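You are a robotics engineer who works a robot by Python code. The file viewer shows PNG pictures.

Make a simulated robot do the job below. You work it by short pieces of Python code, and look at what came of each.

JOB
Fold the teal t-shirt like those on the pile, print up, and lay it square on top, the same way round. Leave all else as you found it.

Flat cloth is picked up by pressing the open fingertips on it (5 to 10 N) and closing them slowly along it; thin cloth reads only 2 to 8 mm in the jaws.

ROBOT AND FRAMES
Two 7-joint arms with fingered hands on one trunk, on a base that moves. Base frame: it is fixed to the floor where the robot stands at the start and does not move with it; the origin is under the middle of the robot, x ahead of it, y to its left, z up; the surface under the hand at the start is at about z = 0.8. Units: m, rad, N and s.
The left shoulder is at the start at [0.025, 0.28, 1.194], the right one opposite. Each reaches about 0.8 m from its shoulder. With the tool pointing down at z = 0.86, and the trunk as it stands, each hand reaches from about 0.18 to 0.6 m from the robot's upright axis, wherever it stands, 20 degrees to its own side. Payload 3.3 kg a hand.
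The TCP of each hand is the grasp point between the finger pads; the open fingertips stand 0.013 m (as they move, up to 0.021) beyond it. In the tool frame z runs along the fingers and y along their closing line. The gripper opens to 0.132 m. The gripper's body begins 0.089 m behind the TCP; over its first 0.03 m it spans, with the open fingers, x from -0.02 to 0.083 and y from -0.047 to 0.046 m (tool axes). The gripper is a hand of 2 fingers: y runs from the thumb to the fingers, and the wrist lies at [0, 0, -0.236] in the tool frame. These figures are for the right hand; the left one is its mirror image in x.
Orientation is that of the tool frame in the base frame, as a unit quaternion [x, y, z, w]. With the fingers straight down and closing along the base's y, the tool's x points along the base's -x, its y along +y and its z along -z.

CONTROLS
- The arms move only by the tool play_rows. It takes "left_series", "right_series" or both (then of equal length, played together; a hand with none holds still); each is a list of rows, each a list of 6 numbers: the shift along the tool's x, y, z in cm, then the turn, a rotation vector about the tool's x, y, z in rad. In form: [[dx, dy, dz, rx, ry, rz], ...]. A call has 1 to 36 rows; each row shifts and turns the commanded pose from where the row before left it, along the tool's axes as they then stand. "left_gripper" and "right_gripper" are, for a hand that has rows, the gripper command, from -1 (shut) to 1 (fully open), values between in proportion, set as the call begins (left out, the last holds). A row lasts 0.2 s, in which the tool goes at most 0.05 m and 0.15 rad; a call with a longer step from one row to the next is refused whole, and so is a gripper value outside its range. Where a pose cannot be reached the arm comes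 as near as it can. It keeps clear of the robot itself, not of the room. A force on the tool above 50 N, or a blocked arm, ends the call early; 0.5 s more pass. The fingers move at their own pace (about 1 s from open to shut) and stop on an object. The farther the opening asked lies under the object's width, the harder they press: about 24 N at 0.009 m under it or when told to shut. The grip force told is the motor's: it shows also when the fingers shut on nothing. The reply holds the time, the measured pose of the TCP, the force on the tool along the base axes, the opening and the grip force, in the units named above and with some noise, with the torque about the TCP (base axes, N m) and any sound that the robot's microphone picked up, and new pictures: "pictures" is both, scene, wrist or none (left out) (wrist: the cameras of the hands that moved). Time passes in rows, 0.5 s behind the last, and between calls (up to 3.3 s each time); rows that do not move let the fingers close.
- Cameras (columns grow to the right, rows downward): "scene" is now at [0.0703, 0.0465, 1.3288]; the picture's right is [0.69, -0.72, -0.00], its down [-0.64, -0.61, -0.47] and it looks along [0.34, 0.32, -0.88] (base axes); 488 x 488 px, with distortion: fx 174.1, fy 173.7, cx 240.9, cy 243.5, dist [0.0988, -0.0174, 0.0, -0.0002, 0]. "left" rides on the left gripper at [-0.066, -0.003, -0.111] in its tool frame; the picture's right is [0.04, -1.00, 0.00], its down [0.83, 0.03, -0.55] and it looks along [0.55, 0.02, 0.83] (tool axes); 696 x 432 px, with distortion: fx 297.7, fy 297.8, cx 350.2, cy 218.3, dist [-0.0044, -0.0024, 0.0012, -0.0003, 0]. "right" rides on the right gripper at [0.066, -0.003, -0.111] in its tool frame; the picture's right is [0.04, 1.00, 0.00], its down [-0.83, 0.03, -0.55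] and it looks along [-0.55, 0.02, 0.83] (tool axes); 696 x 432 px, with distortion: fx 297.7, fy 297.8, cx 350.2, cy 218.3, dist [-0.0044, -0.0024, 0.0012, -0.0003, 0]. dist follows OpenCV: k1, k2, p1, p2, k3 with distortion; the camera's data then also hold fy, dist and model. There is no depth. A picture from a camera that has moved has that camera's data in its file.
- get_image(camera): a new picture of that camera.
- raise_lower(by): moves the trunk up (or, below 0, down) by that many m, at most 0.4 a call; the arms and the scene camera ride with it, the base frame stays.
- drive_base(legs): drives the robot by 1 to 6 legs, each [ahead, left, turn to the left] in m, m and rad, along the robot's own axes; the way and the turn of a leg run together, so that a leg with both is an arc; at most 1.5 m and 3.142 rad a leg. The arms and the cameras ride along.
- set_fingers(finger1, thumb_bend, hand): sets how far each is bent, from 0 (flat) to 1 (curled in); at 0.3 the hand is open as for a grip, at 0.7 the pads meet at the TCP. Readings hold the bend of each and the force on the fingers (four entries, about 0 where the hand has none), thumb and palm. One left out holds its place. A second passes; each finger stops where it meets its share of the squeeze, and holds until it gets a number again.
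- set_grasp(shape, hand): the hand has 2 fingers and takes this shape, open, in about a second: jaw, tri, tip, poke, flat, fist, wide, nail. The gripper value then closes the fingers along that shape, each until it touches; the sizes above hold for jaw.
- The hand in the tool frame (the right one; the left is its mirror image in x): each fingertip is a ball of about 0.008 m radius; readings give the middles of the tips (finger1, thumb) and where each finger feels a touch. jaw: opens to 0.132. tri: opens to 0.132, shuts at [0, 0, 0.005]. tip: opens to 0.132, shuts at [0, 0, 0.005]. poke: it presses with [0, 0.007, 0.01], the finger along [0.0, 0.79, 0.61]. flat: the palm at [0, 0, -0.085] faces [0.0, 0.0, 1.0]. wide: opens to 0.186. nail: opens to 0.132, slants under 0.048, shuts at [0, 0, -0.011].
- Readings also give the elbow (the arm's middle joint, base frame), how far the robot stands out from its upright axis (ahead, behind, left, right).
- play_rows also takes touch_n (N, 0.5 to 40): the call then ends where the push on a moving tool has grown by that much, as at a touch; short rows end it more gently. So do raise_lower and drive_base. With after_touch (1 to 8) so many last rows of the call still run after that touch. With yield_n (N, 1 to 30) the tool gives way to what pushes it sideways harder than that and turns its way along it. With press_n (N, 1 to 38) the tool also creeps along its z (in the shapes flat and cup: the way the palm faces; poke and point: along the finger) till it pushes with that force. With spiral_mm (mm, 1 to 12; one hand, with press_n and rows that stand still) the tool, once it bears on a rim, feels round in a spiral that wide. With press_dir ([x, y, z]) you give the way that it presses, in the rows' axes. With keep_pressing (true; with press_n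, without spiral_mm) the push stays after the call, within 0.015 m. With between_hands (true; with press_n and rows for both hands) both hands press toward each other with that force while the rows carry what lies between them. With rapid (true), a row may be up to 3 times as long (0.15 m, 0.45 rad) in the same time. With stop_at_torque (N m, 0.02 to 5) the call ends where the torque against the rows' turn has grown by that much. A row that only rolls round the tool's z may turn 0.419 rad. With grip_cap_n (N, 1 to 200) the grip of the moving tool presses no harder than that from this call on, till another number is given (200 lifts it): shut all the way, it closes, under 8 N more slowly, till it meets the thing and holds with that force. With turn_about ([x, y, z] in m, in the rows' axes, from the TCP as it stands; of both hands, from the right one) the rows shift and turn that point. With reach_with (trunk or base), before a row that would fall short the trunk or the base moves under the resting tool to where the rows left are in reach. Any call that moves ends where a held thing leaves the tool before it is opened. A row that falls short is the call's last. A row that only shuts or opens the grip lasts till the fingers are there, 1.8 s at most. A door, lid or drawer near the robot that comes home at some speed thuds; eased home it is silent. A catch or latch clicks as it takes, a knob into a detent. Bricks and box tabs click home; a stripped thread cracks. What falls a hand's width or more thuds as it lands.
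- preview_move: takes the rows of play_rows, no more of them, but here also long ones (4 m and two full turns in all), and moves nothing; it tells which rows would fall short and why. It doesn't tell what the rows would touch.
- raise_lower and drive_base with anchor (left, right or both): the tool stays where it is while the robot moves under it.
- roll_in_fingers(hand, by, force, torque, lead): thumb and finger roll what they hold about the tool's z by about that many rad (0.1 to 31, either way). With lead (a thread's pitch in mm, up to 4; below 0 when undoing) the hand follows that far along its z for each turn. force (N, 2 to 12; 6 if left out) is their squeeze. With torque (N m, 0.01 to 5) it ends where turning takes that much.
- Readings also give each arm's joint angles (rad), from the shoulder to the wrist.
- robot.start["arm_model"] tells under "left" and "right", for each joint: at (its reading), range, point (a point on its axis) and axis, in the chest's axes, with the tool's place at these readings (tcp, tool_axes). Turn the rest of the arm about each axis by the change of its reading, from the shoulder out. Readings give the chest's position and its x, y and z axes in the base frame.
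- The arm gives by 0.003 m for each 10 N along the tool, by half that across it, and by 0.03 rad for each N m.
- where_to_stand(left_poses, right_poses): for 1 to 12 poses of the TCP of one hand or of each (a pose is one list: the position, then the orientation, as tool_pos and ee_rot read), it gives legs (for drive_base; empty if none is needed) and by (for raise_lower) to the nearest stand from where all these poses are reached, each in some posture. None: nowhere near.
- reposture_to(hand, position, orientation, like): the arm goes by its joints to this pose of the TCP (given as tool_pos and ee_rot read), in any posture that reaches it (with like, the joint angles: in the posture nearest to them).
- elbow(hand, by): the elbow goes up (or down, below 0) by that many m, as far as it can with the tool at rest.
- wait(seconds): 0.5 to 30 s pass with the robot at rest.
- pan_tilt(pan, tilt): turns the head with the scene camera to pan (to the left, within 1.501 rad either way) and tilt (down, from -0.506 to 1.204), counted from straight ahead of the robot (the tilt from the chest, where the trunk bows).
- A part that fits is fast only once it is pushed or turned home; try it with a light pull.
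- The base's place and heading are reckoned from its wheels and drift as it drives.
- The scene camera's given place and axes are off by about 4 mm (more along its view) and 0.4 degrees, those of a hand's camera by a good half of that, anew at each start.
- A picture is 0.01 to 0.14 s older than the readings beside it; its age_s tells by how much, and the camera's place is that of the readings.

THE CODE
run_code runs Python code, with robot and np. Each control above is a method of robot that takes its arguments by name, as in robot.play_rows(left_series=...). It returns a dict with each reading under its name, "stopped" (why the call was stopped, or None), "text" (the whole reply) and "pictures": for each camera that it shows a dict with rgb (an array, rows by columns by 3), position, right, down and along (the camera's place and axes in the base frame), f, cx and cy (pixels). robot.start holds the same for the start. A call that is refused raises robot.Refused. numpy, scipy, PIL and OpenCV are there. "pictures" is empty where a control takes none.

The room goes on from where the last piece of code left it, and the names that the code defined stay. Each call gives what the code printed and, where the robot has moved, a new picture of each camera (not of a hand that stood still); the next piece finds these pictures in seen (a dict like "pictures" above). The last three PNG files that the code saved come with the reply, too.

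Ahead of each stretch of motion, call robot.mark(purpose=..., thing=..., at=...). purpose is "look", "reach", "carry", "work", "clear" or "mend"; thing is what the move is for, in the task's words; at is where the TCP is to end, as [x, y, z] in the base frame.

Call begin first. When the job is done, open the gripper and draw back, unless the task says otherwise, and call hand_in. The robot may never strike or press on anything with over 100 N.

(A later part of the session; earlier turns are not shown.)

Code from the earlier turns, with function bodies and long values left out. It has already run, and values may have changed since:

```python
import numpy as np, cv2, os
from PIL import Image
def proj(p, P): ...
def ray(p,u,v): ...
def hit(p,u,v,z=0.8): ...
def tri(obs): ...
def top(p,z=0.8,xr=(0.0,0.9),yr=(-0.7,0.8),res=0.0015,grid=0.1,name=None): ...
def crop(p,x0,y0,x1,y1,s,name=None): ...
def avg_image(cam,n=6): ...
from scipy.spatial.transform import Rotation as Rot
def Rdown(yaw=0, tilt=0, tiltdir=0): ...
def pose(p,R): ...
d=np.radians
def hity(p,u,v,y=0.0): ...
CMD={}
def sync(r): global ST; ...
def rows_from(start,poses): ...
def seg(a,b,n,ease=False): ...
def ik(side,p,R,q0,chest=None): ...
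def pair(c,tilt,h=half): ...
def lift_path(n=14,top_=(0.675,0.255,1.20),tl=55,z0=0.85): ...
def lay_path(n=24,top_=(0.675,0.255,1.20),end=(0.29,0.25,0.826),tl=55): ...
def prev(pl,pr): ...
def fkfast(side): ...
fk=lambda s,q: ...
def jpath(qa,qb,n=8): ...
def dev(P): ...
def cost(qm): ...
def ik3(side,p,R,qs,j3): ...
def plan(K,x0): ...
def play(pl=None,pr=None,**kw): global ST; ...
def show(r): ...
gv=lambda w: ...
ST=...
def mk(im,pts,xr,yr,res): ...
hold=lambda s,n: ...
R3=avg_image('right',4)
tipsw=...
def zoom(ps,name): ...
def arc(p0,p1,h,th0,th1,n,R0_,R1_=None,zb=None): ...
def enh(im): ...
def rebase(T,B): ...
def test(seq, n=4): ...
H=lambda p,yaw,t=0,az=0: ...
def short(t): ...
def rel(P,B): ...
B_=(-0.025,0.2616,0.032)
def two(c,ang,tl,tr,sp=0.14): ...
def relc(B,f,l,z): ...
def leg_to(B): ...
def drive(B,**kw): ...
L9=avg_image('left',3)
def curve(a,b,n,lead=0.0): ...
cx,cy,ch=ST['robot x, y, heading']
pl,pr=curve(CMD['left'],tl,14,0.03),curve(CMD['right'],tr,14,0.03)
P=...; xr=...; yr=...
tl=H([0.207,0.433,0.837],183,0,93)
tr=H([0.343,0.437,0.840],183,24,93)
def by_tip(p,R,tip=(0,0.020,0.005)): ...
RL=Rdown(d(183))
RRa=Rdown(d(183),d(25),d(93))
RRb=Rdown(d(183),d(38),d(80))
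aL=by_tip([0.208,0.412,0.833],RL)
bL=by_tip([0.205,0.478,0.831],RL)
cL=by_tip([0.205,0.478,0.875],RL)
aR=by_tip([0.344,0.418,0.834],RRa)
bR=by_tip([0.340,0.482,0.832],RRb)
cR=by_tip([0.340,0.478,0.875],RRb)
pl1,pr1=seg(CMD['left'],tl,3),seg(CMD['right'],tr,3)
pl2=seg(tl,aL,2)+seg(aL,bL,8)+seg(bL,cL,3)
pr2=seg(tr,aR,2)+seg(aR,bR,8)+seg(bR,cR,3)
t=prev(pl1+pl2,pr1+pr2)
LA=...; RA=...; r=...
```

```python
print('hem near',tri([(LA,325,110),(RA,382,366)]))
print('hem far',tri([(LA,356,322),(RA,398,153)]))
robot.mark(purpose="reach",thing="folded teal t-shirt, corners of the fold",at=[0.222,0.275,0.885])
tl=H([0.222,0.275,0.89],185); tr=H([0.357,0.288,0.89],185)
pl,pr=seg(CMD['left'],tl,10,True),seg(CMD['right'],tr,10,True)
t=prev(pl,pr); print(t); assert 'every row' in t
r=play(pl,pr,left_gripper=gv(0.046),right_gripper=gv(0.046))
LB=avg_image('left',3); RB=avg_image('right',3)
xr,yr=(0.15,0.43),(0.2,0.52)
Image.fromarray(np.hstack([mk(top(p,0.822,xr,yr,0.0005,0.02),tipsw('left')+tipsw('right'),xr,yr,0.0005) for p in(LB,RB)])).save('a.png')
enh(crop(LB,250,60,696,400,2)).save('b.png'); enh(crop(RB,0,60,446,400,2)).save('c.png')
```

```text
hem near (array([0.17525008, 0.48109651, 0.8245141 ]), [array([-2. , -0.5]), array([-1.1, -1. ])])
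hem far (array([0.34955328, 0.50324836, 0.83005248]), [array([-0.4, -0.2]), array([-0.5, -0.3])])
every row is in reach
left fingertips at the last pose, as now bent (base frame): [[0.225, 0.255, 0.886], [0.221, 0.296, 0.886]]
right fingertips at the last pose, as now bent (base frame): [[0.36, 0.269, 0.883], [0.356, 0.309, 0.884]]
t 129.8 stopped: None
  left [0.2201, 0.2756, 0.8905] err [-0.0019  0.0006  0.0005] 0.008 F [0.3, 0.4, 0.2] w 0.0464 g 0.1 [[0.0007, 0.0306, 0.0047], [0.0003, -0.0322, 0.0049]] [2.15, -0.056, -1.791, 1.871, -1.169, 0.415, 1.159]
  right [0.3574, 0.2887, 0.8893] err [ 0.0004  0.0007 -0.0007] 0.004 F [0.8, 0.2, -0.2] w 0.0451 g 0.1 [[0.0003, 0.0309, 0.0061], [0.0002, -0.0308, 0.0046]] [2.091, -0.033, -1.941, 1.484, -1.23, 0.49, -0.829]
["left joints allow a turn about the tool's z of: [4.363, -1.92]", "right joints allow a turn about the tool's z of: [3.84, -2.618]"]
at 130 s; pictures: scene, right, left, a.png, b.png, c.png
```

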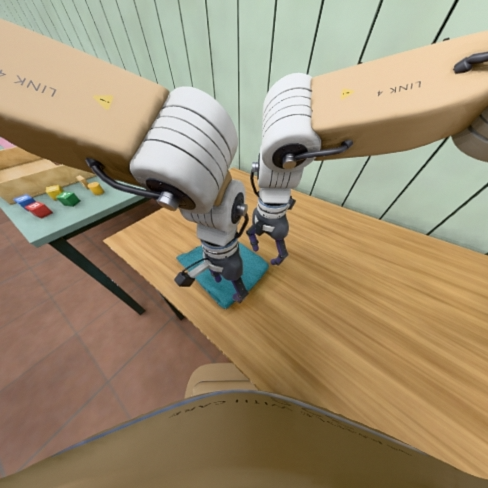

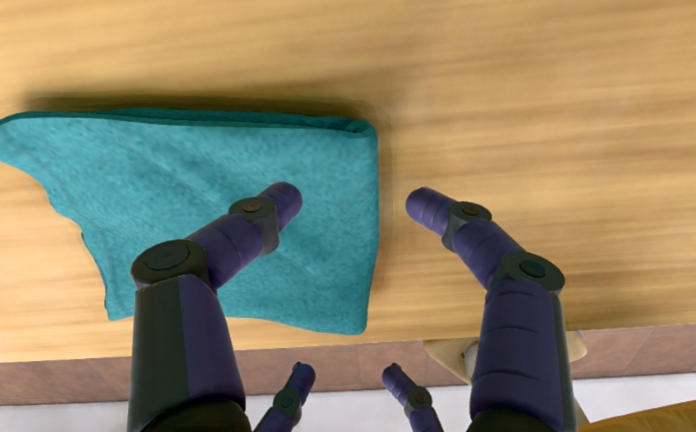

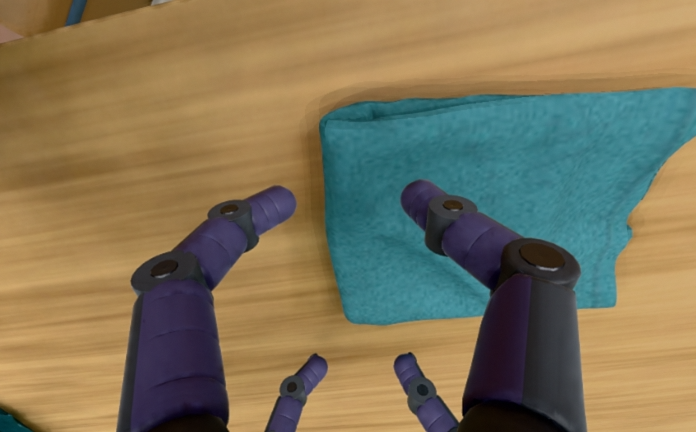

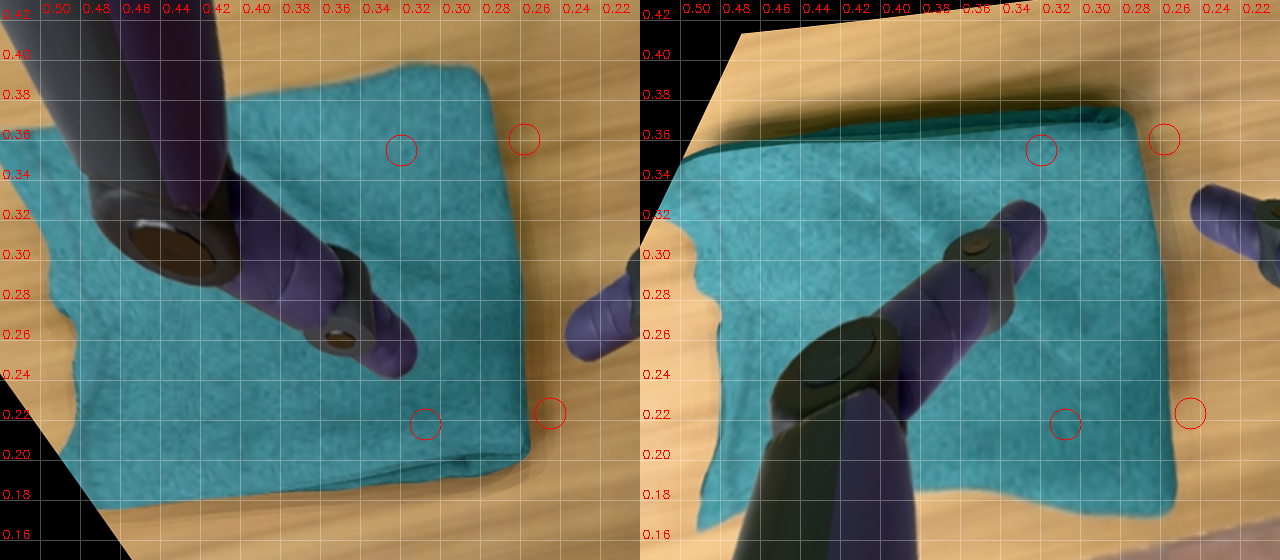

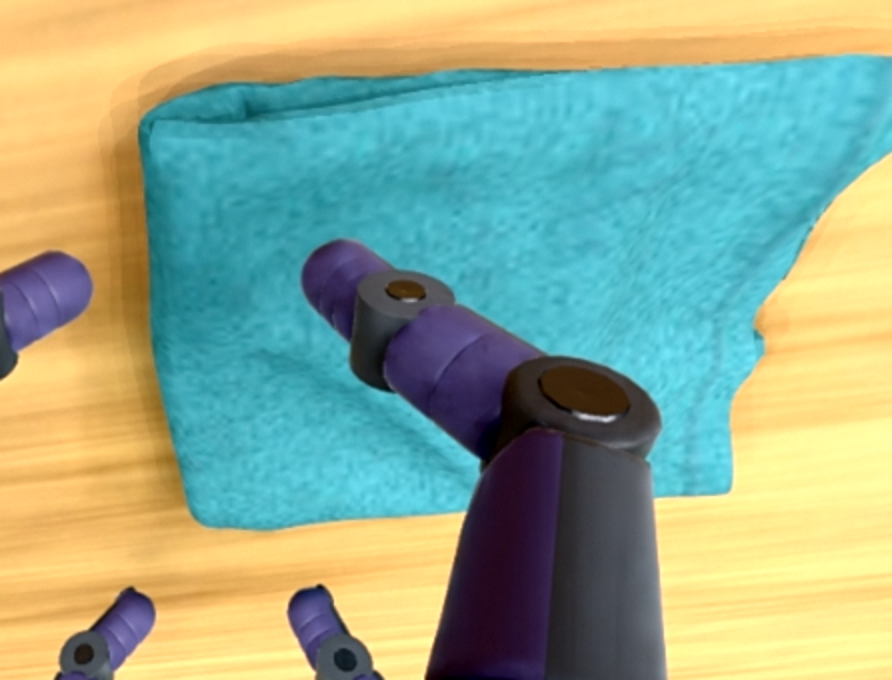

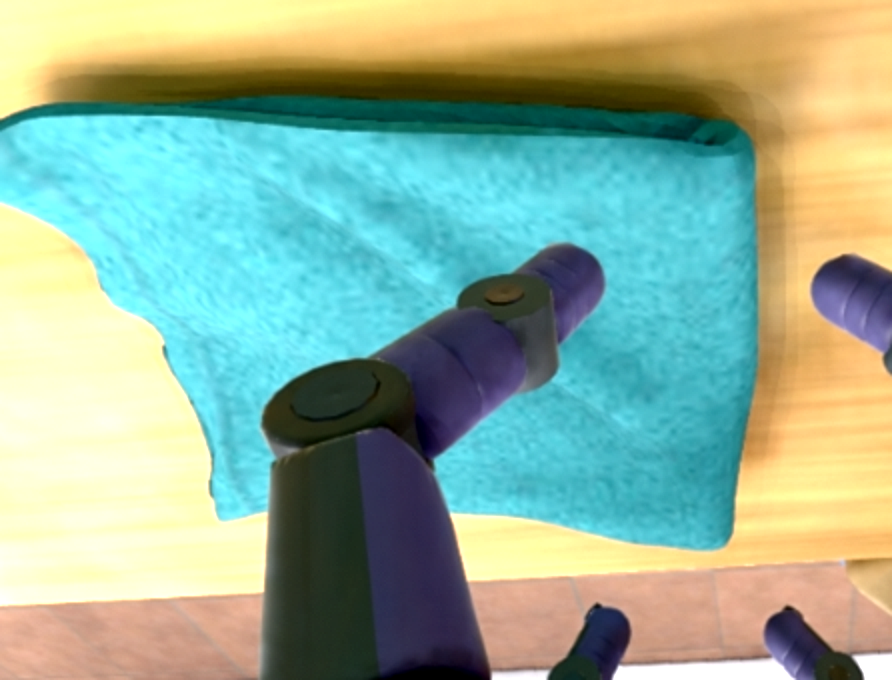

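```python
tl=H([0.218,0.267,0.832],186,7,96); tr=H([0.352,0.283,0.832],186,7,96)
ml=(tl[0]+[0,-0.002,0.025],tl[1]); mr=(tr[0]+[0,-0.002,0.025],tr[1])
pl,pr=seg(CMD['left'],ml,4)+seg(ml,tl,3),seg(CMD['right'],mr,4)+seg(mr,tr,3)
t=prev(pl,pr); print(t); assert 'every row' in t
r=play(pl,pr,left_gripper=gv(0.033),right_gripper=gv(0.033))
r=play(hold('left',8),hold('right',8),press_n=7,pictures='wrist'); p0=r['pictures']
robot.mark(purpose="work",thing="folded teal t-shirt, pinch the fold's corners",at=[0.218,0.267,0.82])
r=play(hold('left',8),hold('right',8),press_n=6,left_gripper=-1,right_gripper=-1,grip_cap_n=7.5,pictures='wrist'); p1=r['pictures']
r=play(hold('left',4),hold('right',4),press_n=4,left_gripper=-1,right_gripper=-1,grip_cap_n=200,pictures='wrist')
zoom([p0,p1,r['pictures']],'a.png')
```

```text
every row is in reach
left fingertips at the last pose, as now bent (base frame): [[0.222, 0.237, 0.824], [0.216, 0.3, 0.832]]
right fingertips at the last pose, as now bent (base frame): [[0.356, 0.254, 0.821], [0.35, 0.315, 0.829]]
t 131.6 stopped: None
  left [0.2193, 0.2667, 0.832] err [ 0.0013 -0.0003  0.    ] 0.005 F [-0.6, 0.6, -0.1] w 0.0323 g 0.0 [[0.0004, 0.0243, 0.0052], [0.0, -0.0247, 0.0051]] [2.051, -0.227, -1.887, 1.855, -1.187, 0.246, 1.276]
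  right [0.3529, 0.2838, 0.8294] err [ 0.0009  0.0008 -0.0026] 0.004 F [-0.3, -0.2, 0.2] w 0.0325 g 0.0 [[-0.0001, 0.0248, 0.0044], [0.0, -0.0244, 0.0057]] [1.953, 0.075, -1.941, 1.705, -1.107, 0.183, -0.721]
["left joints allow a turn about the tool's z of: [0.524, -1.745]", "right joints allow a turn about the tool's z of: [3.84, -2.618]"]
t 133.6 stopped: None
  left [0.2183, 0.2693, 0.818] err [0. 0. 0.] 0.0 F [0.1, 0.2, 1.9] w 0.0324 g 0.1 [[0.0004, 0.0243, 0.0052], [0.0, -0.0247, 0.0051]] [2.016, -0.234, -1.916, 1.845, -1.176, 0.213, 1.271]
  right [0.3518, 0.2851, 0.8189] err [0. 0. 0.] 0.0 F [0.0, -0.3, 5.9] w 0.0314 g 0.0 [[-0.0001, 0.0248, 0.0044], [-0.0007, -0.0239, 0.0056]] [1.925, 0.07, -1.955, 1.693, -1.091, 0.155, -0.731]
["left joints allow a turn about the tool's z of: [0.698, -1.745]", "right joints allow a turn about the tool's z of: [3.84, -2.443]"]
t 135.9 stopped: None
  left [0.2191, 0.2702, 0.8181] err [0. 0. 0.] 0.0 F [0.5, 1.2, 4.0] w 0.009 g 8.0 [[0.0007, 0.0021, 0.0041], [0.0, -0.0199, 0.004]] [2.016, -0.234, -1.916, 1.845, -1.176, 0.211, 1.269]
  right [0.3508, 0.2859, 0.8194] err [0. 0. 0.] 0.0 F [-0.1, -0.2, 6.0] w 0.0088 g 7.3 [[-0.0001, 0.0018, 0.0041], [0.0005, -0.0201, 0.0035]] [1.925, 0.068, -1.955, 1.691, -1.091, 0.155, -0.731]
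["left joints allow a turn about the tool's z of: [0.698, -1.745]", "right joints allow a turn about the tool's z of: [3.84, -2.443]"]
t 137.2 stopped: None
  left [0.2189, 0.2691, 0.8186] err [0. 0. 0.] 0.0 F [1.0, 1.4, 3.8] w 0.0082 g 23.9 [[-0.0001, 0.0011, 0.0039], [0.0002, -0.0184, 0.0041]] [2.016, -0.234, -1.916, 1.845, -1.176, 0.211, 1.271]
  right [0.3506, 0.2856, 0.8192] err [0. 0. 0.] 0.0 F [-1.6, 0.4, 5.7] w 0.0082 g 24.0 [[-0.0006, 0.0016, 0.0041], [0.0, -0.0194, 0.0047]] [1.925, 0.068, -1.955, 1.691, -1.091, 0.157, -0.731]
["left joints allow a turn about the tool's z of: [0.698, -1.745]", "right joints allow a turn about the tool's z of: [3.84, -2.443]"]
at 137 s; pictures: scene, right, left, a.png
```

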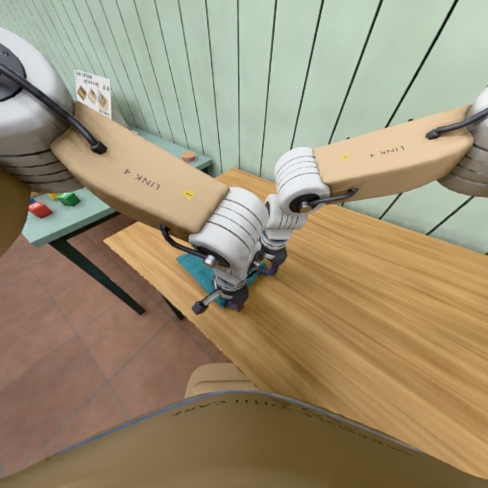

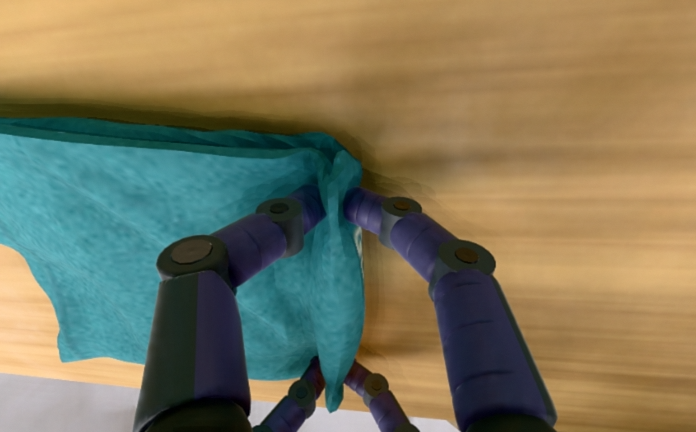

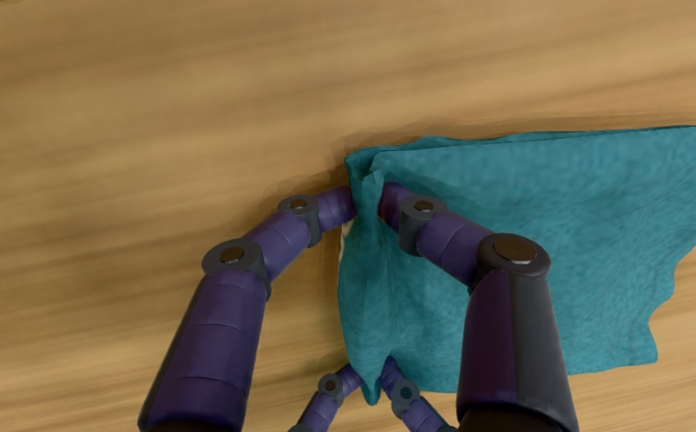

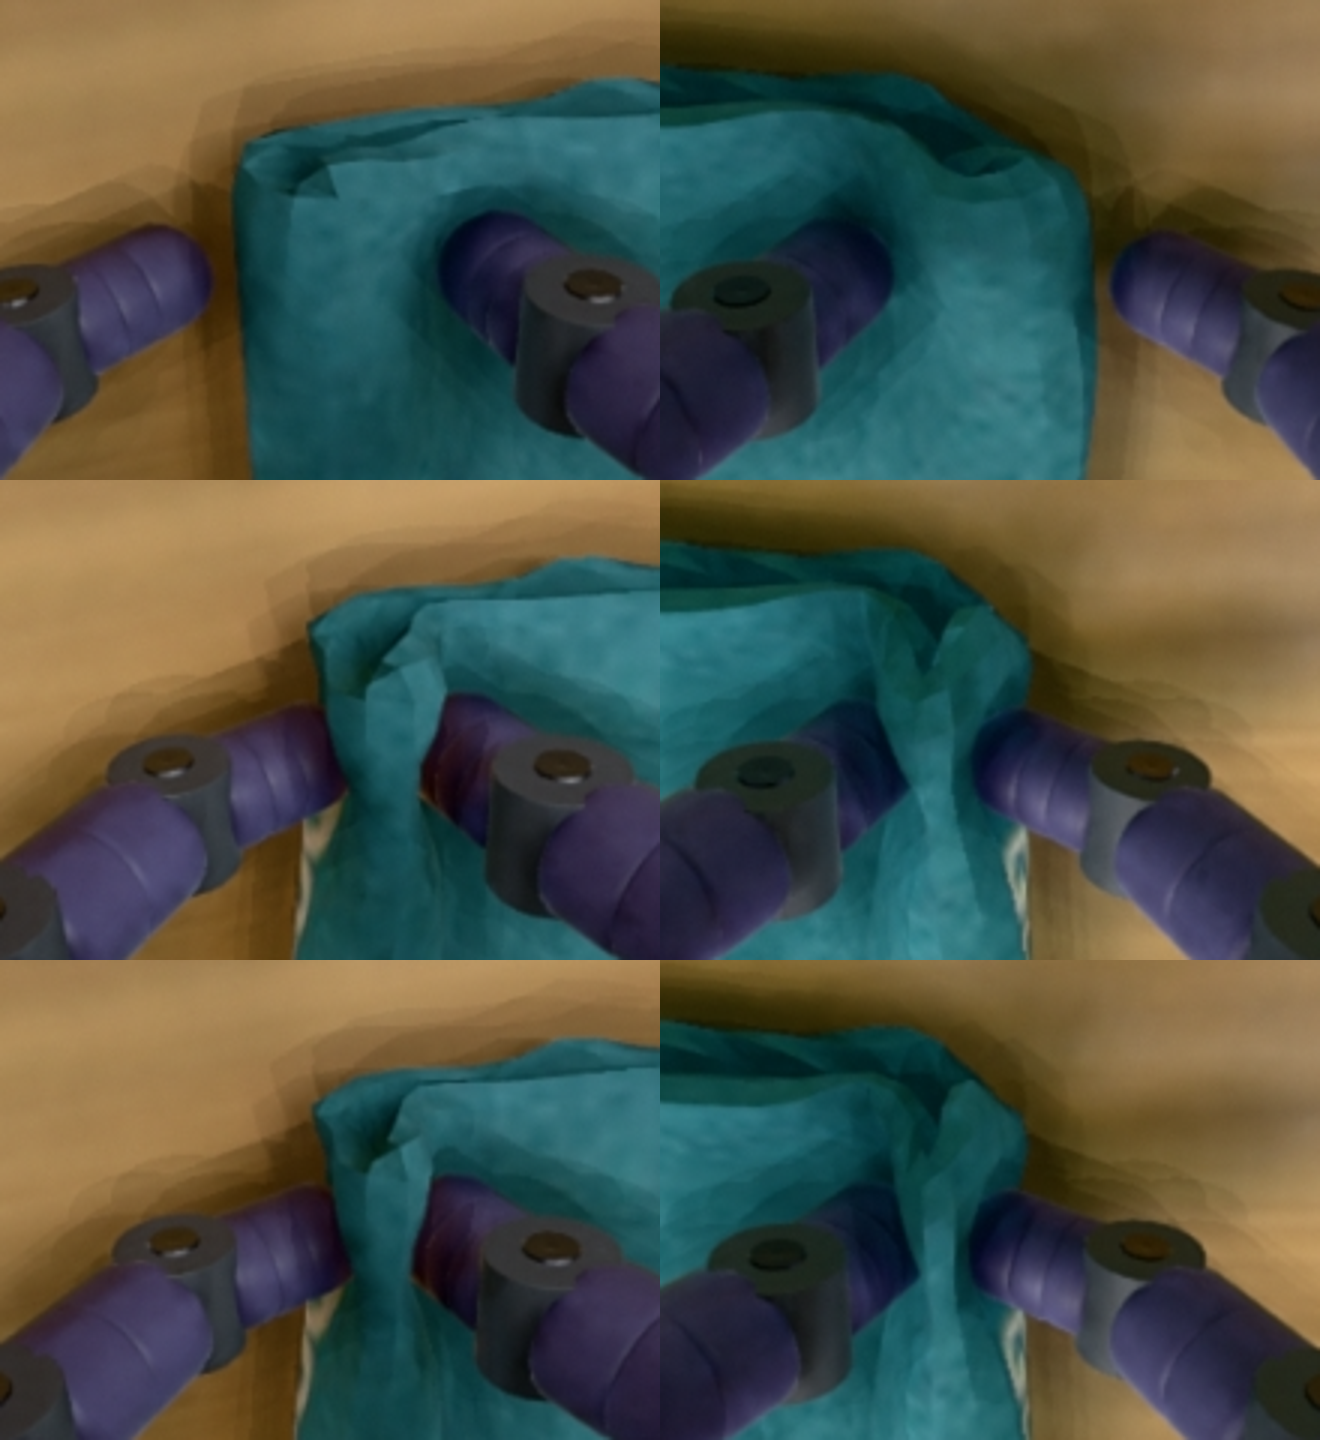

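```python
robot.mark(purpose="carry",thing="folded teal t-shirt",at=[0.21,0.39,1.13])
dv=CMD['left'][0]-CMD['right'][0]; SP=np.linalg.norm(dv)+0.001; ang0=np.degrees(np.arctan2(dv[1],dv[0]))%360; print(SP,ang0)
def two(c,ang,tl,tr,sp=None):
    sp=SP if sp is None else sp
    u=np.array([np.cos(d(ang)),np.sin(d(ang)),0])*sp/2
    return H(np.array(c)+u,ang-1,*tl),H(np.array(c)-u,ang-1,*tr)
tl,tr=two([0.275,0.40,1.125],ang0,(28,90),(32,90))
pl,pr=curve(CMD['left'],tl,20,0.0),curve(CMD['right'],tr,20,0.0)
t=prev(pl,pr); print(t); assert 'every row' in t
r=play(pl,pr,pictures='both')
```

```text
0.13373093083377366 187.14107908453735
every row is in reach
left fingertips at the last pose, as now bent (base frame): [[0.208, 0.394, 1.119], [0.206, 0.411, 1.128]]
right fingertips at the last pose, as now bent (base frame): [[0.342, 0.41, 1.118], [0.34, 0.427, 1.129]]
t 141.6 stopped: None
  left [0.2079, 0.3927, 1.1223] err [-0.0008  0.001  -0.0027] 0.005 F [0.6, 0.0, -0.9] w 0.0083 g 23.9 [[0.0009, 0.0008, 0.0033], [-0.0002, -0.0186, 0.0036]] [2.871, -0.187, -2.101, 1.518, -1.342, 0.88, 0.593]
  right [0.342, 0.4098, 1.1227] err [ 0.0007  0.0015 -0.0023] 0.008 F [-0.3, -0.4, -0.7] w 0.009 g 24.2 [[-0.0001, 0.0003, 0.002], [0.0, -0.0194, 0.0047]] [2.429, -0.049, -1.761, 1.155, -1.171, 0.515, -0.955]
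["left joints allow a turn about the tool's z of: [3.665, -2.443]", "right joints allow a turn about the tool's z of: [4.014, -2.618]"]
at 142 s; pictures: scene, right, left
```

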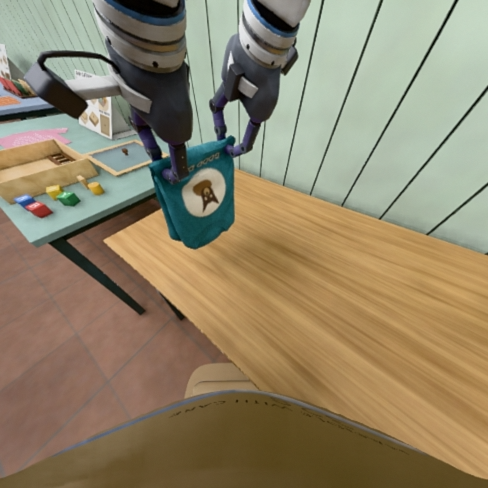

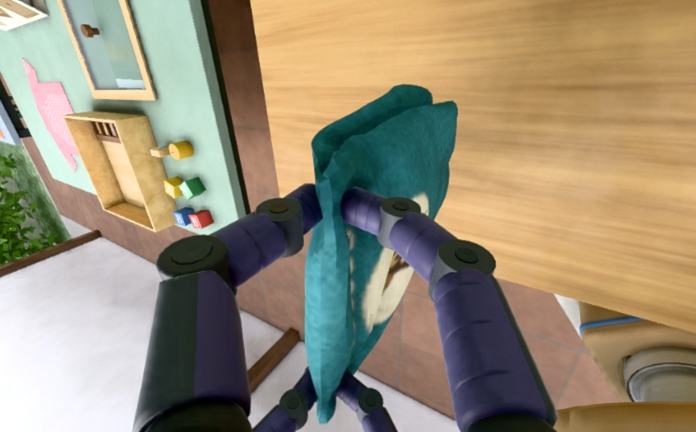

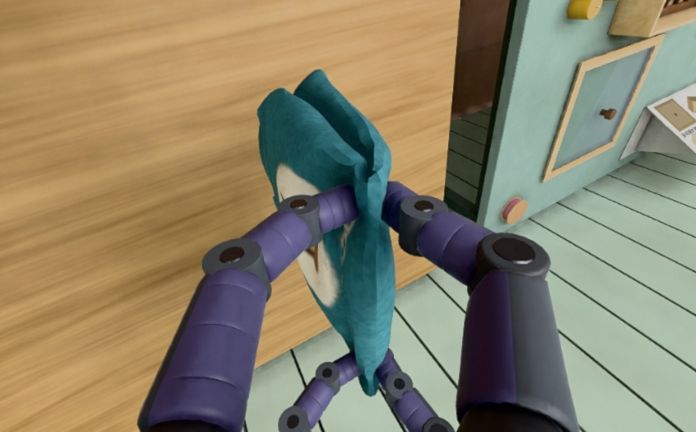

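```python
SB=avg_image('scene',5); LC=avg_image('left',3); RC=avg_image('right',3)
enh(crop(SB,130,120,260,270,7)).save('a.png')
print('shoulder R',tri([(RC,455,102),(SB,234,222)]),'shoulder L',tri([(LC,260,105),(SB,172,240)]))
print('legs',hit(L9,85,97,0.0).round(3),hit(L9,160,91,0.0).round(3))
for z in(0.1,0.18,0.25):
    print(z,'base front-left',rel(hit(SB,189,375,z),ST['robot x, y, heading']).round(3),'front',rel(hit(SB,225,364,z),ST['robot x, y, heading']).round(3),'side',rel(hit(R3,470,54,z),B_).round(3),'rear',rel(hit(R3,512,85,z),B_).round(3))
for B3 in((0.135,-0.20,d(-18)),(0.135,-0.19,d(-24))):
  for tL,tR in(((50,-36),(25,15)),((45,-36),(25,30)),((42,-30),(32,35))):
    seq=[(B3,*two([0.685,-0.16,1.13],8,(42,-15),(58,55))),(B3,*two([0.70,-0.28,1.0],8,(40,-25),(40,45))),(B3,*two([0.715,-0.385,0.885],8,tL,tR))]
    print(np.round(B3,2),tL,tR,short(test(seq)))
```

```text
shoulder R (array([0.35915797, 0.42495777, 0.9106334 ]), [array([ 0.2, -0.1]), array([-0.1, -0. ])]) shoulder L (array([0.18123595, 0.38402369, 1.0005456 ]), [array([ -4.7, -19.8]), array([ 4.9, -4.1])])
legs [ 0.382 -0.819  0.   ] [ 0.36  -0.569  0.   ]
0.1 base front-left [0.217 0.27  0.1  ] front [0.259 0.087 0.1  ] side [-0.157 -0.244  0.1  ] rear [-0.308 -0.17   0.1  ]
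0.18 base front-left [0.209 0.252 0.18 ] front [0.249 0.081 0.18 ] side [-0.119 -0.249  0.18 ] rear [-0.257 -0.182  0.18 ]
0.25 base front-left [0.203 0.235 0.25 ] front [0.24  0.076 0.25 ] side [-0.087 -0.253  0.25 ] rear [-0.213 -0.192  0.25 ]
[ 0.14 -0.2  -0.31] (50, -36) (25, 15) ok
[ 0.14 -0.2  -0.31] (45, -36) (25, 30) ok
[ 0.14 -0.2  -0.31] (42, -30) (32, 35) ok
[ 0.14 -0.19 -0.42] (50, -36) (25, 15) ok
[ 0.14 -0.19 -0.42] (45, -36) (25, 30) ok
[ 0.14 -0.19 -0.42] (42, -30) (32, 35) ok
at 142 s; pictures: scene, a.png
```

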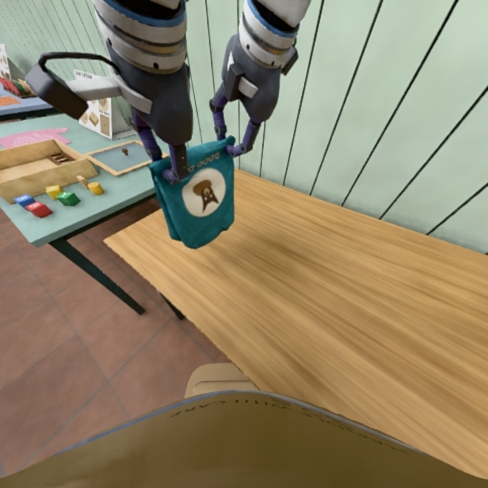

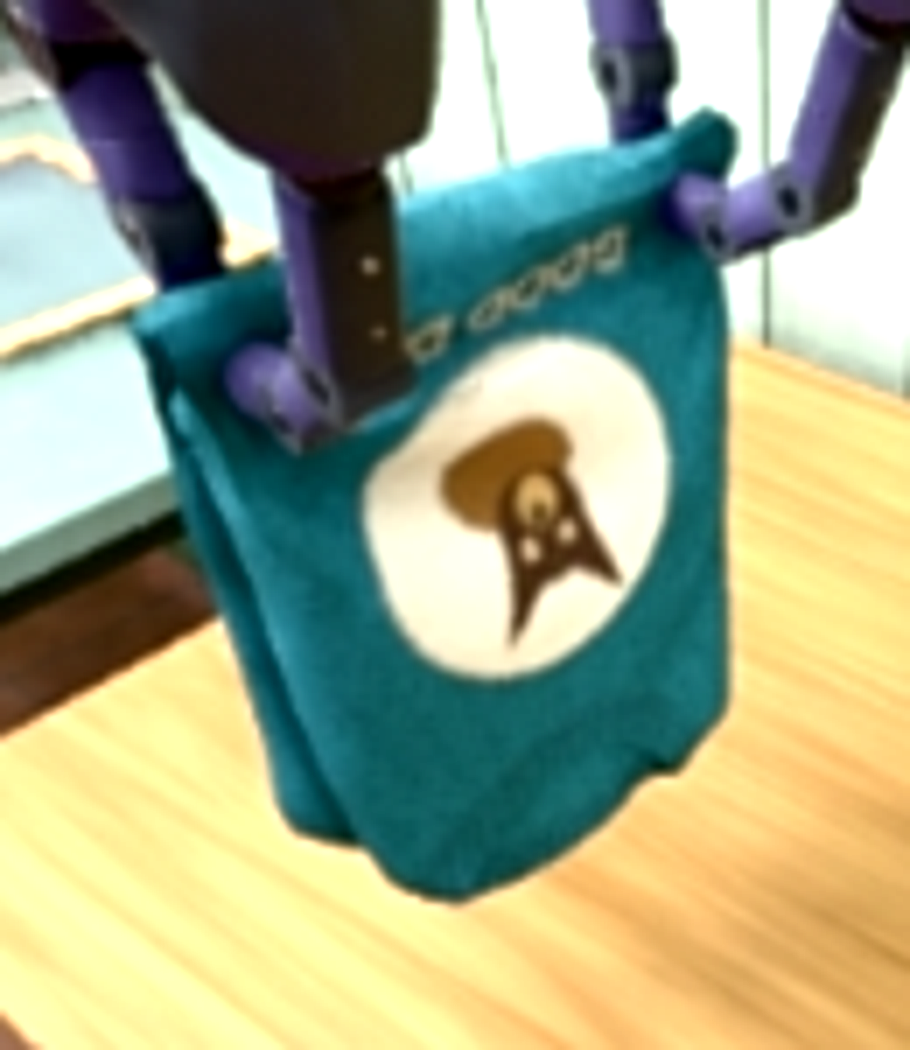

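```python
B3=(0.135,-0.19,d(-22))
def tv(t,az): return np.array([t*np.cos(d(az)),t*np.sin(d(az))])
def vt(v): return (float(np.hypot(*v)),float(np.degrees(np.arctan2(v[1],v[0]))))
def ppath(a,b,n,ease=True,lead=0.0):
    pl=[];pr=[]
    for i in range(1,n+1):
        t=i/n; e=0.4*t+0.6*(3*t*t-2*t**3) if ease else t
        eh=e+lead*np.sin(np.pi*e); ez=e-lead*np.sin(np.pi*e)
        c=np.array(a[0])+(np.array(b[0])-np.array(a[0]))*np.array([eh,eh,ez])
        l,r_=two(c,a[1]+(b[1]-a[1])*e,vt(tv(*a[2])*(1-e)+tv(*b[2])*e),vt(tv(*a[3])*(1-e)+tv(*b[3])*e)); pl.append(l); pr.append(r_)
    return pl,pr
dh=np.degrees(ST['robot x, y, heading'][2]-B3[2])
START=([0.682,-0.155,1.145],8,(42,-10),(60,58))
cS=rebase((START[0],Rot.identity()),B3)[0]
Sa=([0.275,0.40,1.125],ang0,(28,90),(32,90)); Sb=(cS,8+dh,(START[2][0],START[2][1]+dh),(START[3][0],START[3][1]+dh)); print(Sb)
pl,pr=ppath(Sa,Sb,24)
t=prev(pl,pr); print(t)
if 'every row' in t:
    robot.mark(purpose="carry",thing="folded teal t-shirt, turn it and take it to the pile",at=[0.75,-0.146,1.145])
    r=play(pl,pr,pictures='both')
```

```text
(array([0.1881463 , 0.55452496, 1.145     ]), np.float64(80.42028597151244), (42, np.float64(62.42028597151244)), (60, np.float64(130.42028597151244)))
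every row is in reach
left fingertips at the last pose, as now bent (base frame): [[0.198, 0.624, 1.14], [0.218, 0.62, 1.143]]
right fingertips at the last pose, as now bent (base frame): [[0.176, 0.491, 1.14], [0.19, 0.493, 1.126]]
t 148.2 stopped: None
  left [0.1995, 0.6221, 1.1435] err [ 0.0002  0.0016 -0.0015] 0.005 F [0.3, -0.9, -0.4] w 0.0083 g 24.2 [[0.0001, 0.0005, 0.0027], [-0.0002, -0.0186, 0.0036]] [2.63, 0.34, -2.183, 1.494, -1.203, 0.243, -1.573]
  right [0.1776, 0.4893, 1.1405] err [ 0.0006  0.0007 -0.0045] 0.005 F [-0.4, 0.1, 0.1] w 0.0085 g 24.4 [[-0.0001, 0.0003, 0.002], [-0.0001, -0.0179, 0.0038]] [1.881, -0.145, -1.072, 1.054, -1.052, 0.113, 0.826]
["left joints allow a turn about the tool's z of: [1.571, -4.712]", "right joints allow a turn about the tool's z of: [2.443, -5.061]"]
at 148 s; pictures: scene, right, left
```

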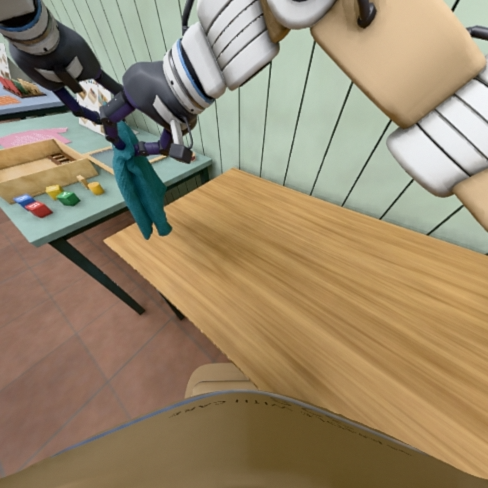

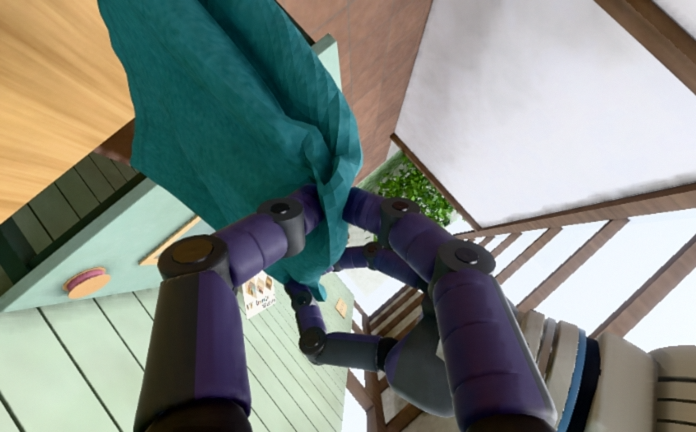

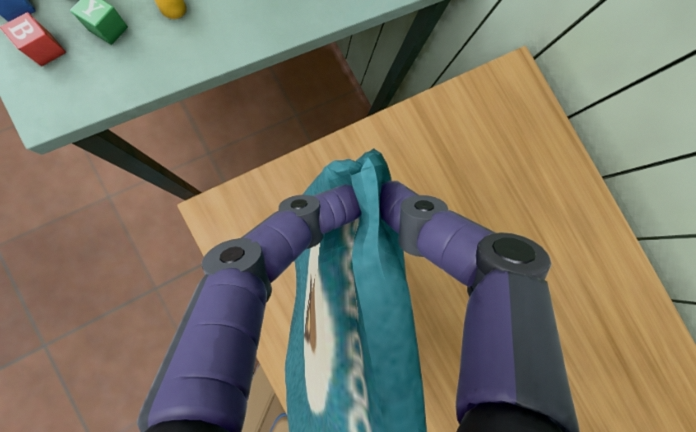

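```python
l1=leg_to((0.072,-0.08,B3[2]))
v=Rot.from_euler('z',-B3[2]).apply([B3[0]-0.072-0.004,B3[1]+0.08+0.005,0]); l2=[float(v[0]),float(v[1]),0.0]
r=robot.drive_base(legs=[l1,l2]); sync(r); show(r); print(r['robot x, y, heading'],B3)
SD=avg_image('scene',6); LD=avg_image('left',3); RD=avg_image('right',3)
xr,yr=(0.52,0.9),(-0.5,-0.08)
Image.fromarray(np.hstack([top(p,0.861,xr,yr,0.0007,0.05) for p in(SD,LD)])).save('a.png')
top(RD,0.861,xr,yr,0.0007,0.05,'b.png')
```

```text
t 156.7 stopped: None
  left [0.7451, -0.1423, 1.143] err [0. 0. 0.] 0.0 F [-1.4, 0.6, -0.2] w 0.0085 g 24.0 [[-0.0006, -0.0001, 0.0022], [-0.0002, -0.0186, 0.0036]] [2.63, 0.34, -2.183, 1.496, -1.203, 0.243, -1.573]
  right [0.6123, -0.1629, 1.1405] err [0. 0. 0.] 0.0 F [0.6, -0.9, -0.6] w 0.0085 g 24.1 [[-0.0006, -0.0019, 0.0015], [-0.0001, -0.019, 0.0041]] [1.881, -0.145, -1.07, 1.056, -1.052, 0.112, 0.827]
[0.1294, -0.191, -0.376] (0.135, -0.19, np.float64(-0.3839724354387525))
at 157 s; pictures: scene, right, left, a.png, b.png
```

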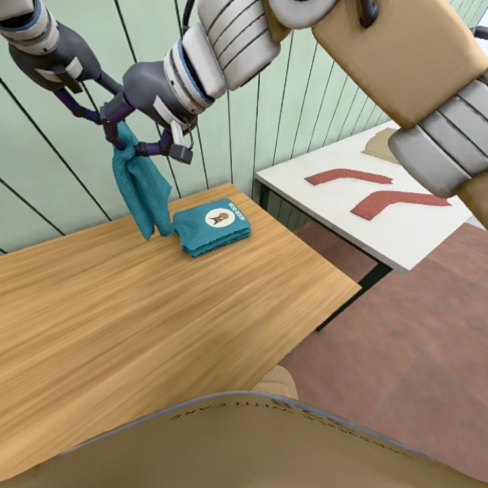

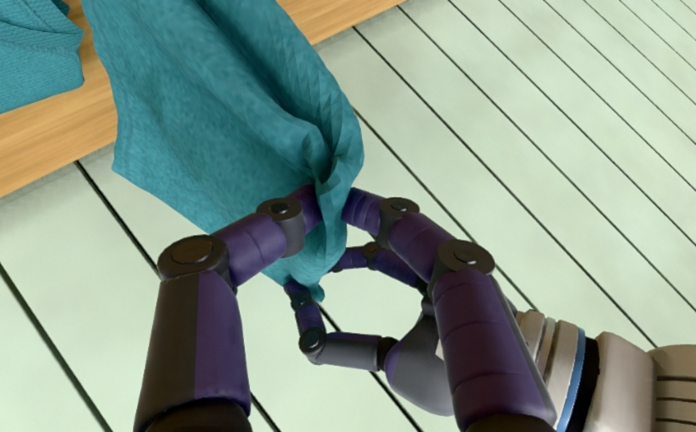

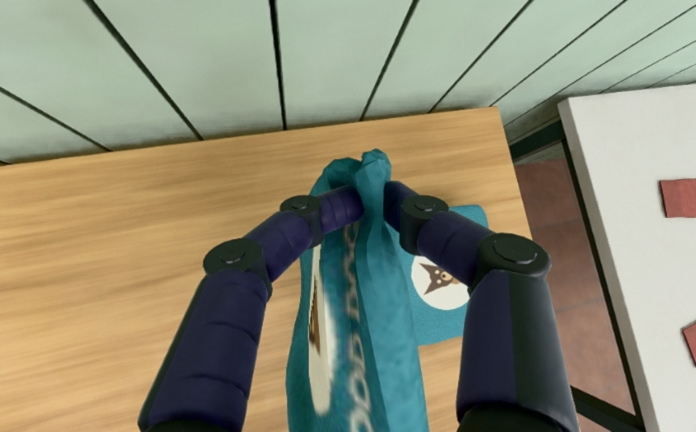

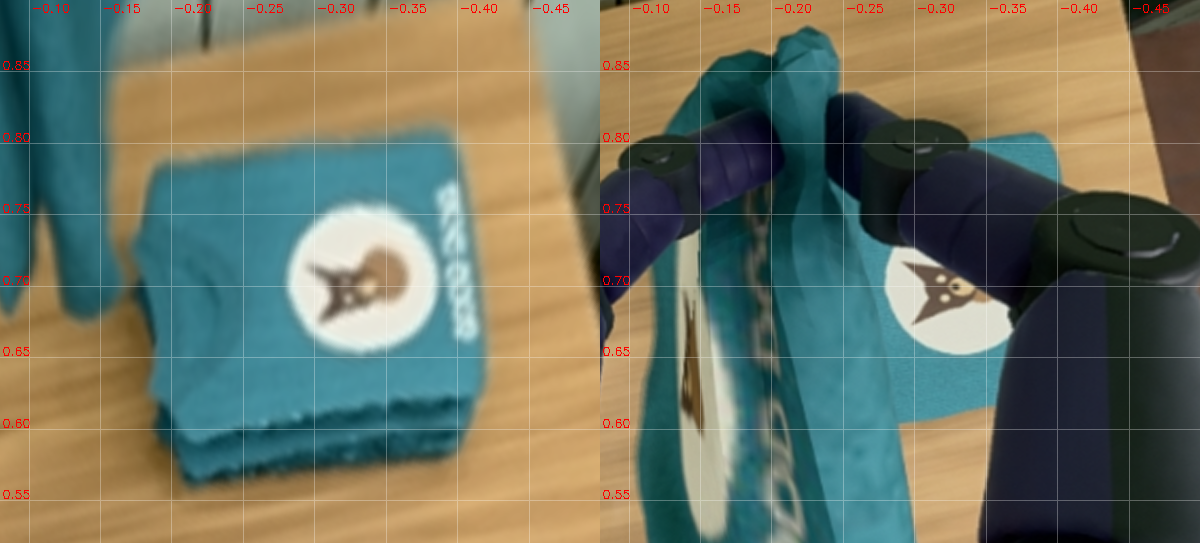

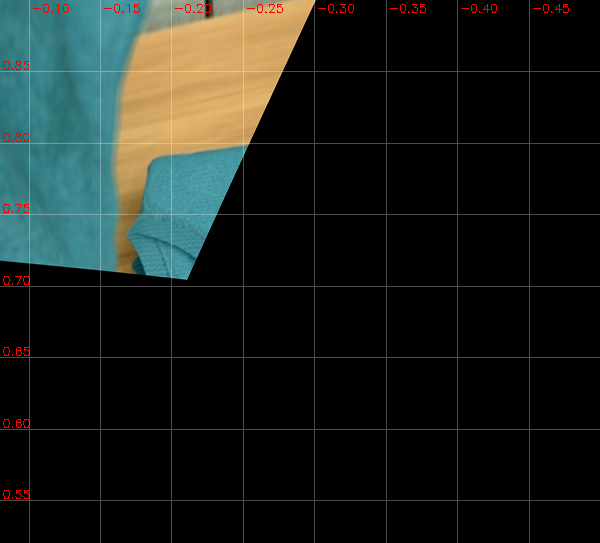

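```python
PA=d(7.8); pu=np.array([np.cos(PA),np.sin(PA),0]); pv=np.array([-np.sin(PA),np.cos(PA),0]); PC=np.array([0.699,-0.293,0])
def onp(v,z,u=0.0): return PC+pu*u+pv*v+[0,0,z]
cn=(CMD['left'][0]+CMD['right'][0])/2
K0=(cn,8.7,(42,-9.5),(60,58.5))
K1=(onp(0.105,1.088),9,(42,-12),(56,56))
K2=(onp(-0.068,0.930),9,(42,-28),(34,38))
K3=(onp(-0.089,0.905),9,(43,-30),(32,35))
a=ppath(K0,K1,6,ease=False); b=ppath(K1,K2,20,ease=False,lead=0.05); c=ppath(K2,K3,3)
t=prev(a[0]+b[0]+c[0],a[1]+b[1]+c[1]); print(t)
if 'every row' in t:
    robot.mark(purpose="carry",thing="folded teal t-shirt, lay it on the pile",at=[float(v) for v in c[0][-1][0]])
    r=play(a[0]+b[0],a[1]+b[1],pictures='both')
    SE=avg_image('scene',6); LE=avg_image('left',3); RE=avg_image('right',3)
    PILE=np.array([[0.591,-0.212],[0.62,-0.185],[0.733,-0.172],[0.786,-0.188],[0.81,-0.392],[0.805,-0.398],[0.63,-0.42],[0.623,-0.415]])
    def over(p,z,xr=(0.52,0.9),yr=(-0.5,-0.08),res=0.0007):
        im=top(p,z,xr,yr,res,0.05); pts=np.array([[(yr[1]-y)/res,(xr[1]-x)/res] for x,y in PILE]).round().astype(np.int32)
        cv2.polylines(im,[pts],True,(255,0,0),1); cv2.circle(im,(int((yr[1]+0.333)/res),int((xr[1]-0.704)/res)),int(0.053/res),(255,0,0),1); return im
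    Image.fromarray(np.hstack([over(SE,0.885),over(LE,0.885)])).save('a.png'); enh(crop(SE,140,150,290,280,7)).save('b.png')
```

```text
every row is in reach
left fingertips at the last pose, as now bent (base frame): [[0.779, -0.371, 0.904], [0.78, -0.389, 0.91]]
right fingertips at the last pose, as now bent (base frame): [[0.646, -0.393, 0.903], [0.65, -0.409, 0.897]]
t 164.0 stopped: None
  left [0.775, -0.3479, 0.9297] err [ 0.0007  0.002  -0.0003] 0.007 F [-0.6, -0.2, -0.4] w 0.0086 g 24.1 [[0.0, -0.0003, 0.0023], [-0.0002, -0.0186, 0.0036]] [1.991, -0.037, -2.175, 1.049, -0.819, -0.028, -1.421]
  right [0.6427, -0.3722, 0.9296] err [ 0.0005 -0.0014 -0.0004] 0.006 F [0.4, 0.3, 0.3] w 0.0082 g 23.7 [[-0.0006, -0.0019, 0.0015], [-0.0001, -0.019, 0.0041]] [1.728, 0.079, -1.396, 1.065, -1.185, 0.023, 0.492]
["left joints allow a turn about the tool's z of: [1.745, -6.283]", "right joints allow a turn about the tool's z of: [2.793, -4.189]"]
at 164 s; pictures: scene, right, left, a.png, b.png
```

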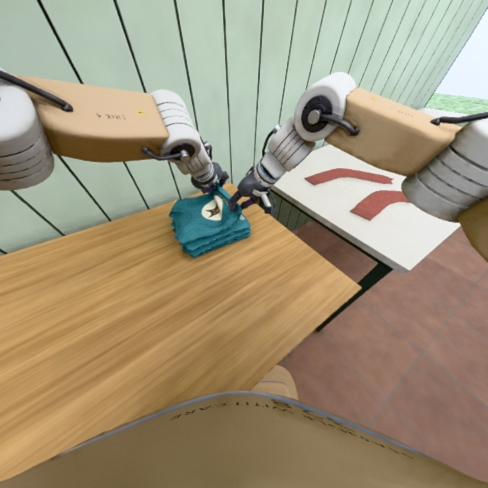

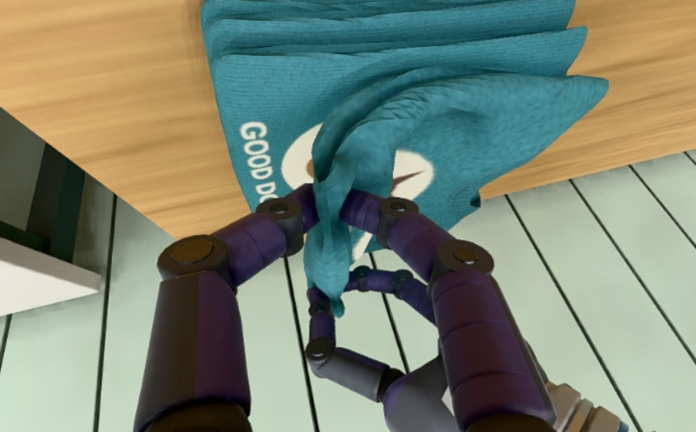

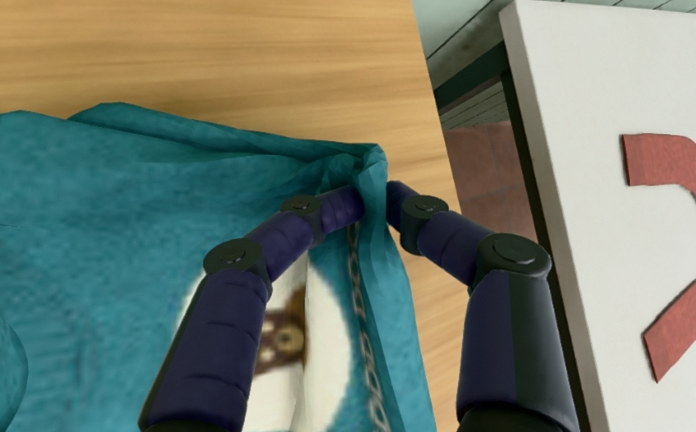

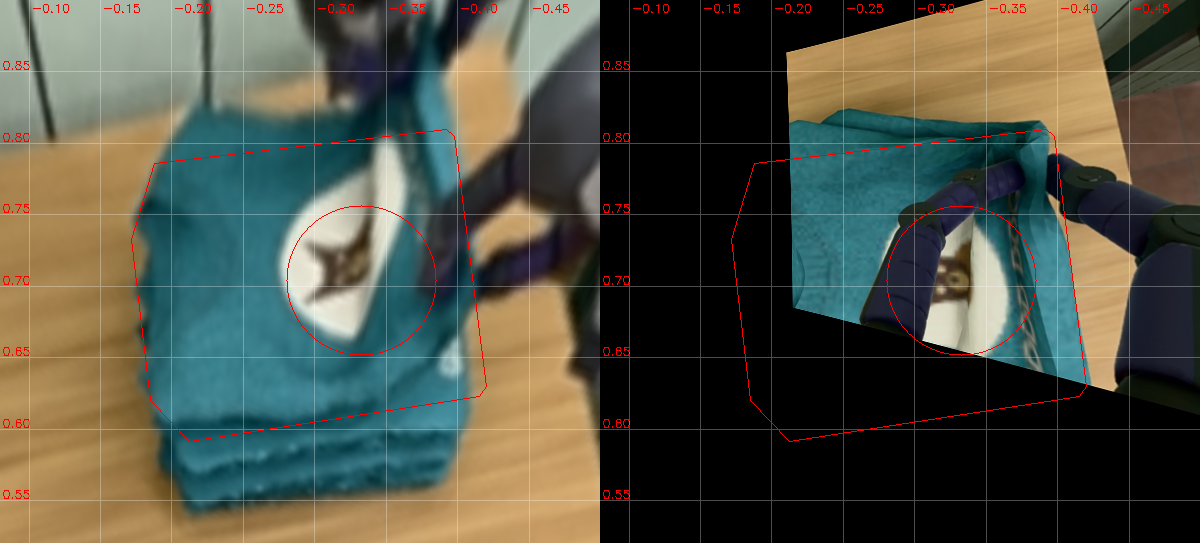

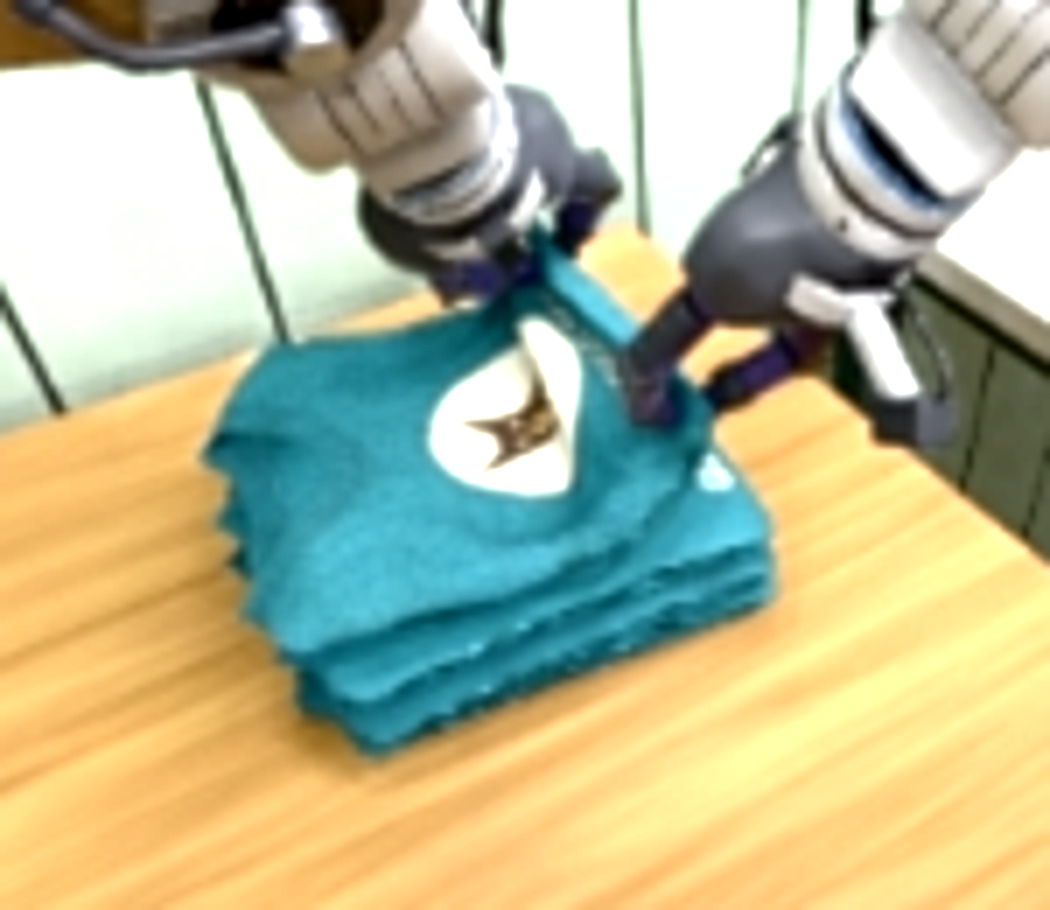

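```python
enh(crop(RE,300,0,640,260,4)).save('a.png'); enh(crop(LE,0,80,420,432,3)).save('b.png')
S_=lambda u,v:(SE,140+u/7-.5,150+v/7-.5)
print('near shoulder',tri([(RE,607,84),S_(290,650)]))
print('far collar pt',tri([(RE,478,207),S_(205,455)]))
print('ear near',tri([(RE,421,173),S_(488,468)]))
print('ear far',tri([(LE,255,365),S_(468,422)]))
print('pile near sh',tri([(RE,586,30),S_(360,700)]))
print('pile G',tri([(RE,254,132),S_(715,478)]))
print(LE['position'],RE['position'],SE['position'])
```

```text
near shoulder (array([ 0.61365031, -0.19168873,  0.88197134]), [array([ 0.5, -2.8]), array([-0.2, -0.5])])
far collar pt (array([ 0.76714081, -0.17512666,  0.87810503]), [array([ 1.1, -5.6]), array([-0.2, -1.8])])
ear near (array([ 0.68497126, -0.29619324,  0.89090591]), [array([ 0. , -0.3]), array([-0. , -0.1])])
ear far (array([ 0.70247853, -0.30227579,  0.9057799 ]), [array([-20.9,   1.8]), array([ 2.6, -0.7])])
pile near sh (array([ 0.59712502, -0.21212968,  0.85750413]), [array([ 0.2, -1.9]), array([-0.2, -0.3])])
pile G (array([ 0.66876608, -0.40431539,  0.86446885]), [array([-0.1, -0.6]), array([-0. , -0.1])])
[ 0.7598 -0.3016  1.0502] [ 0.5364 -0.4151  0.9926] [ 0.2325 -0.2306  1.2655]
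at 164 s; pictures: a.png, b.png
```

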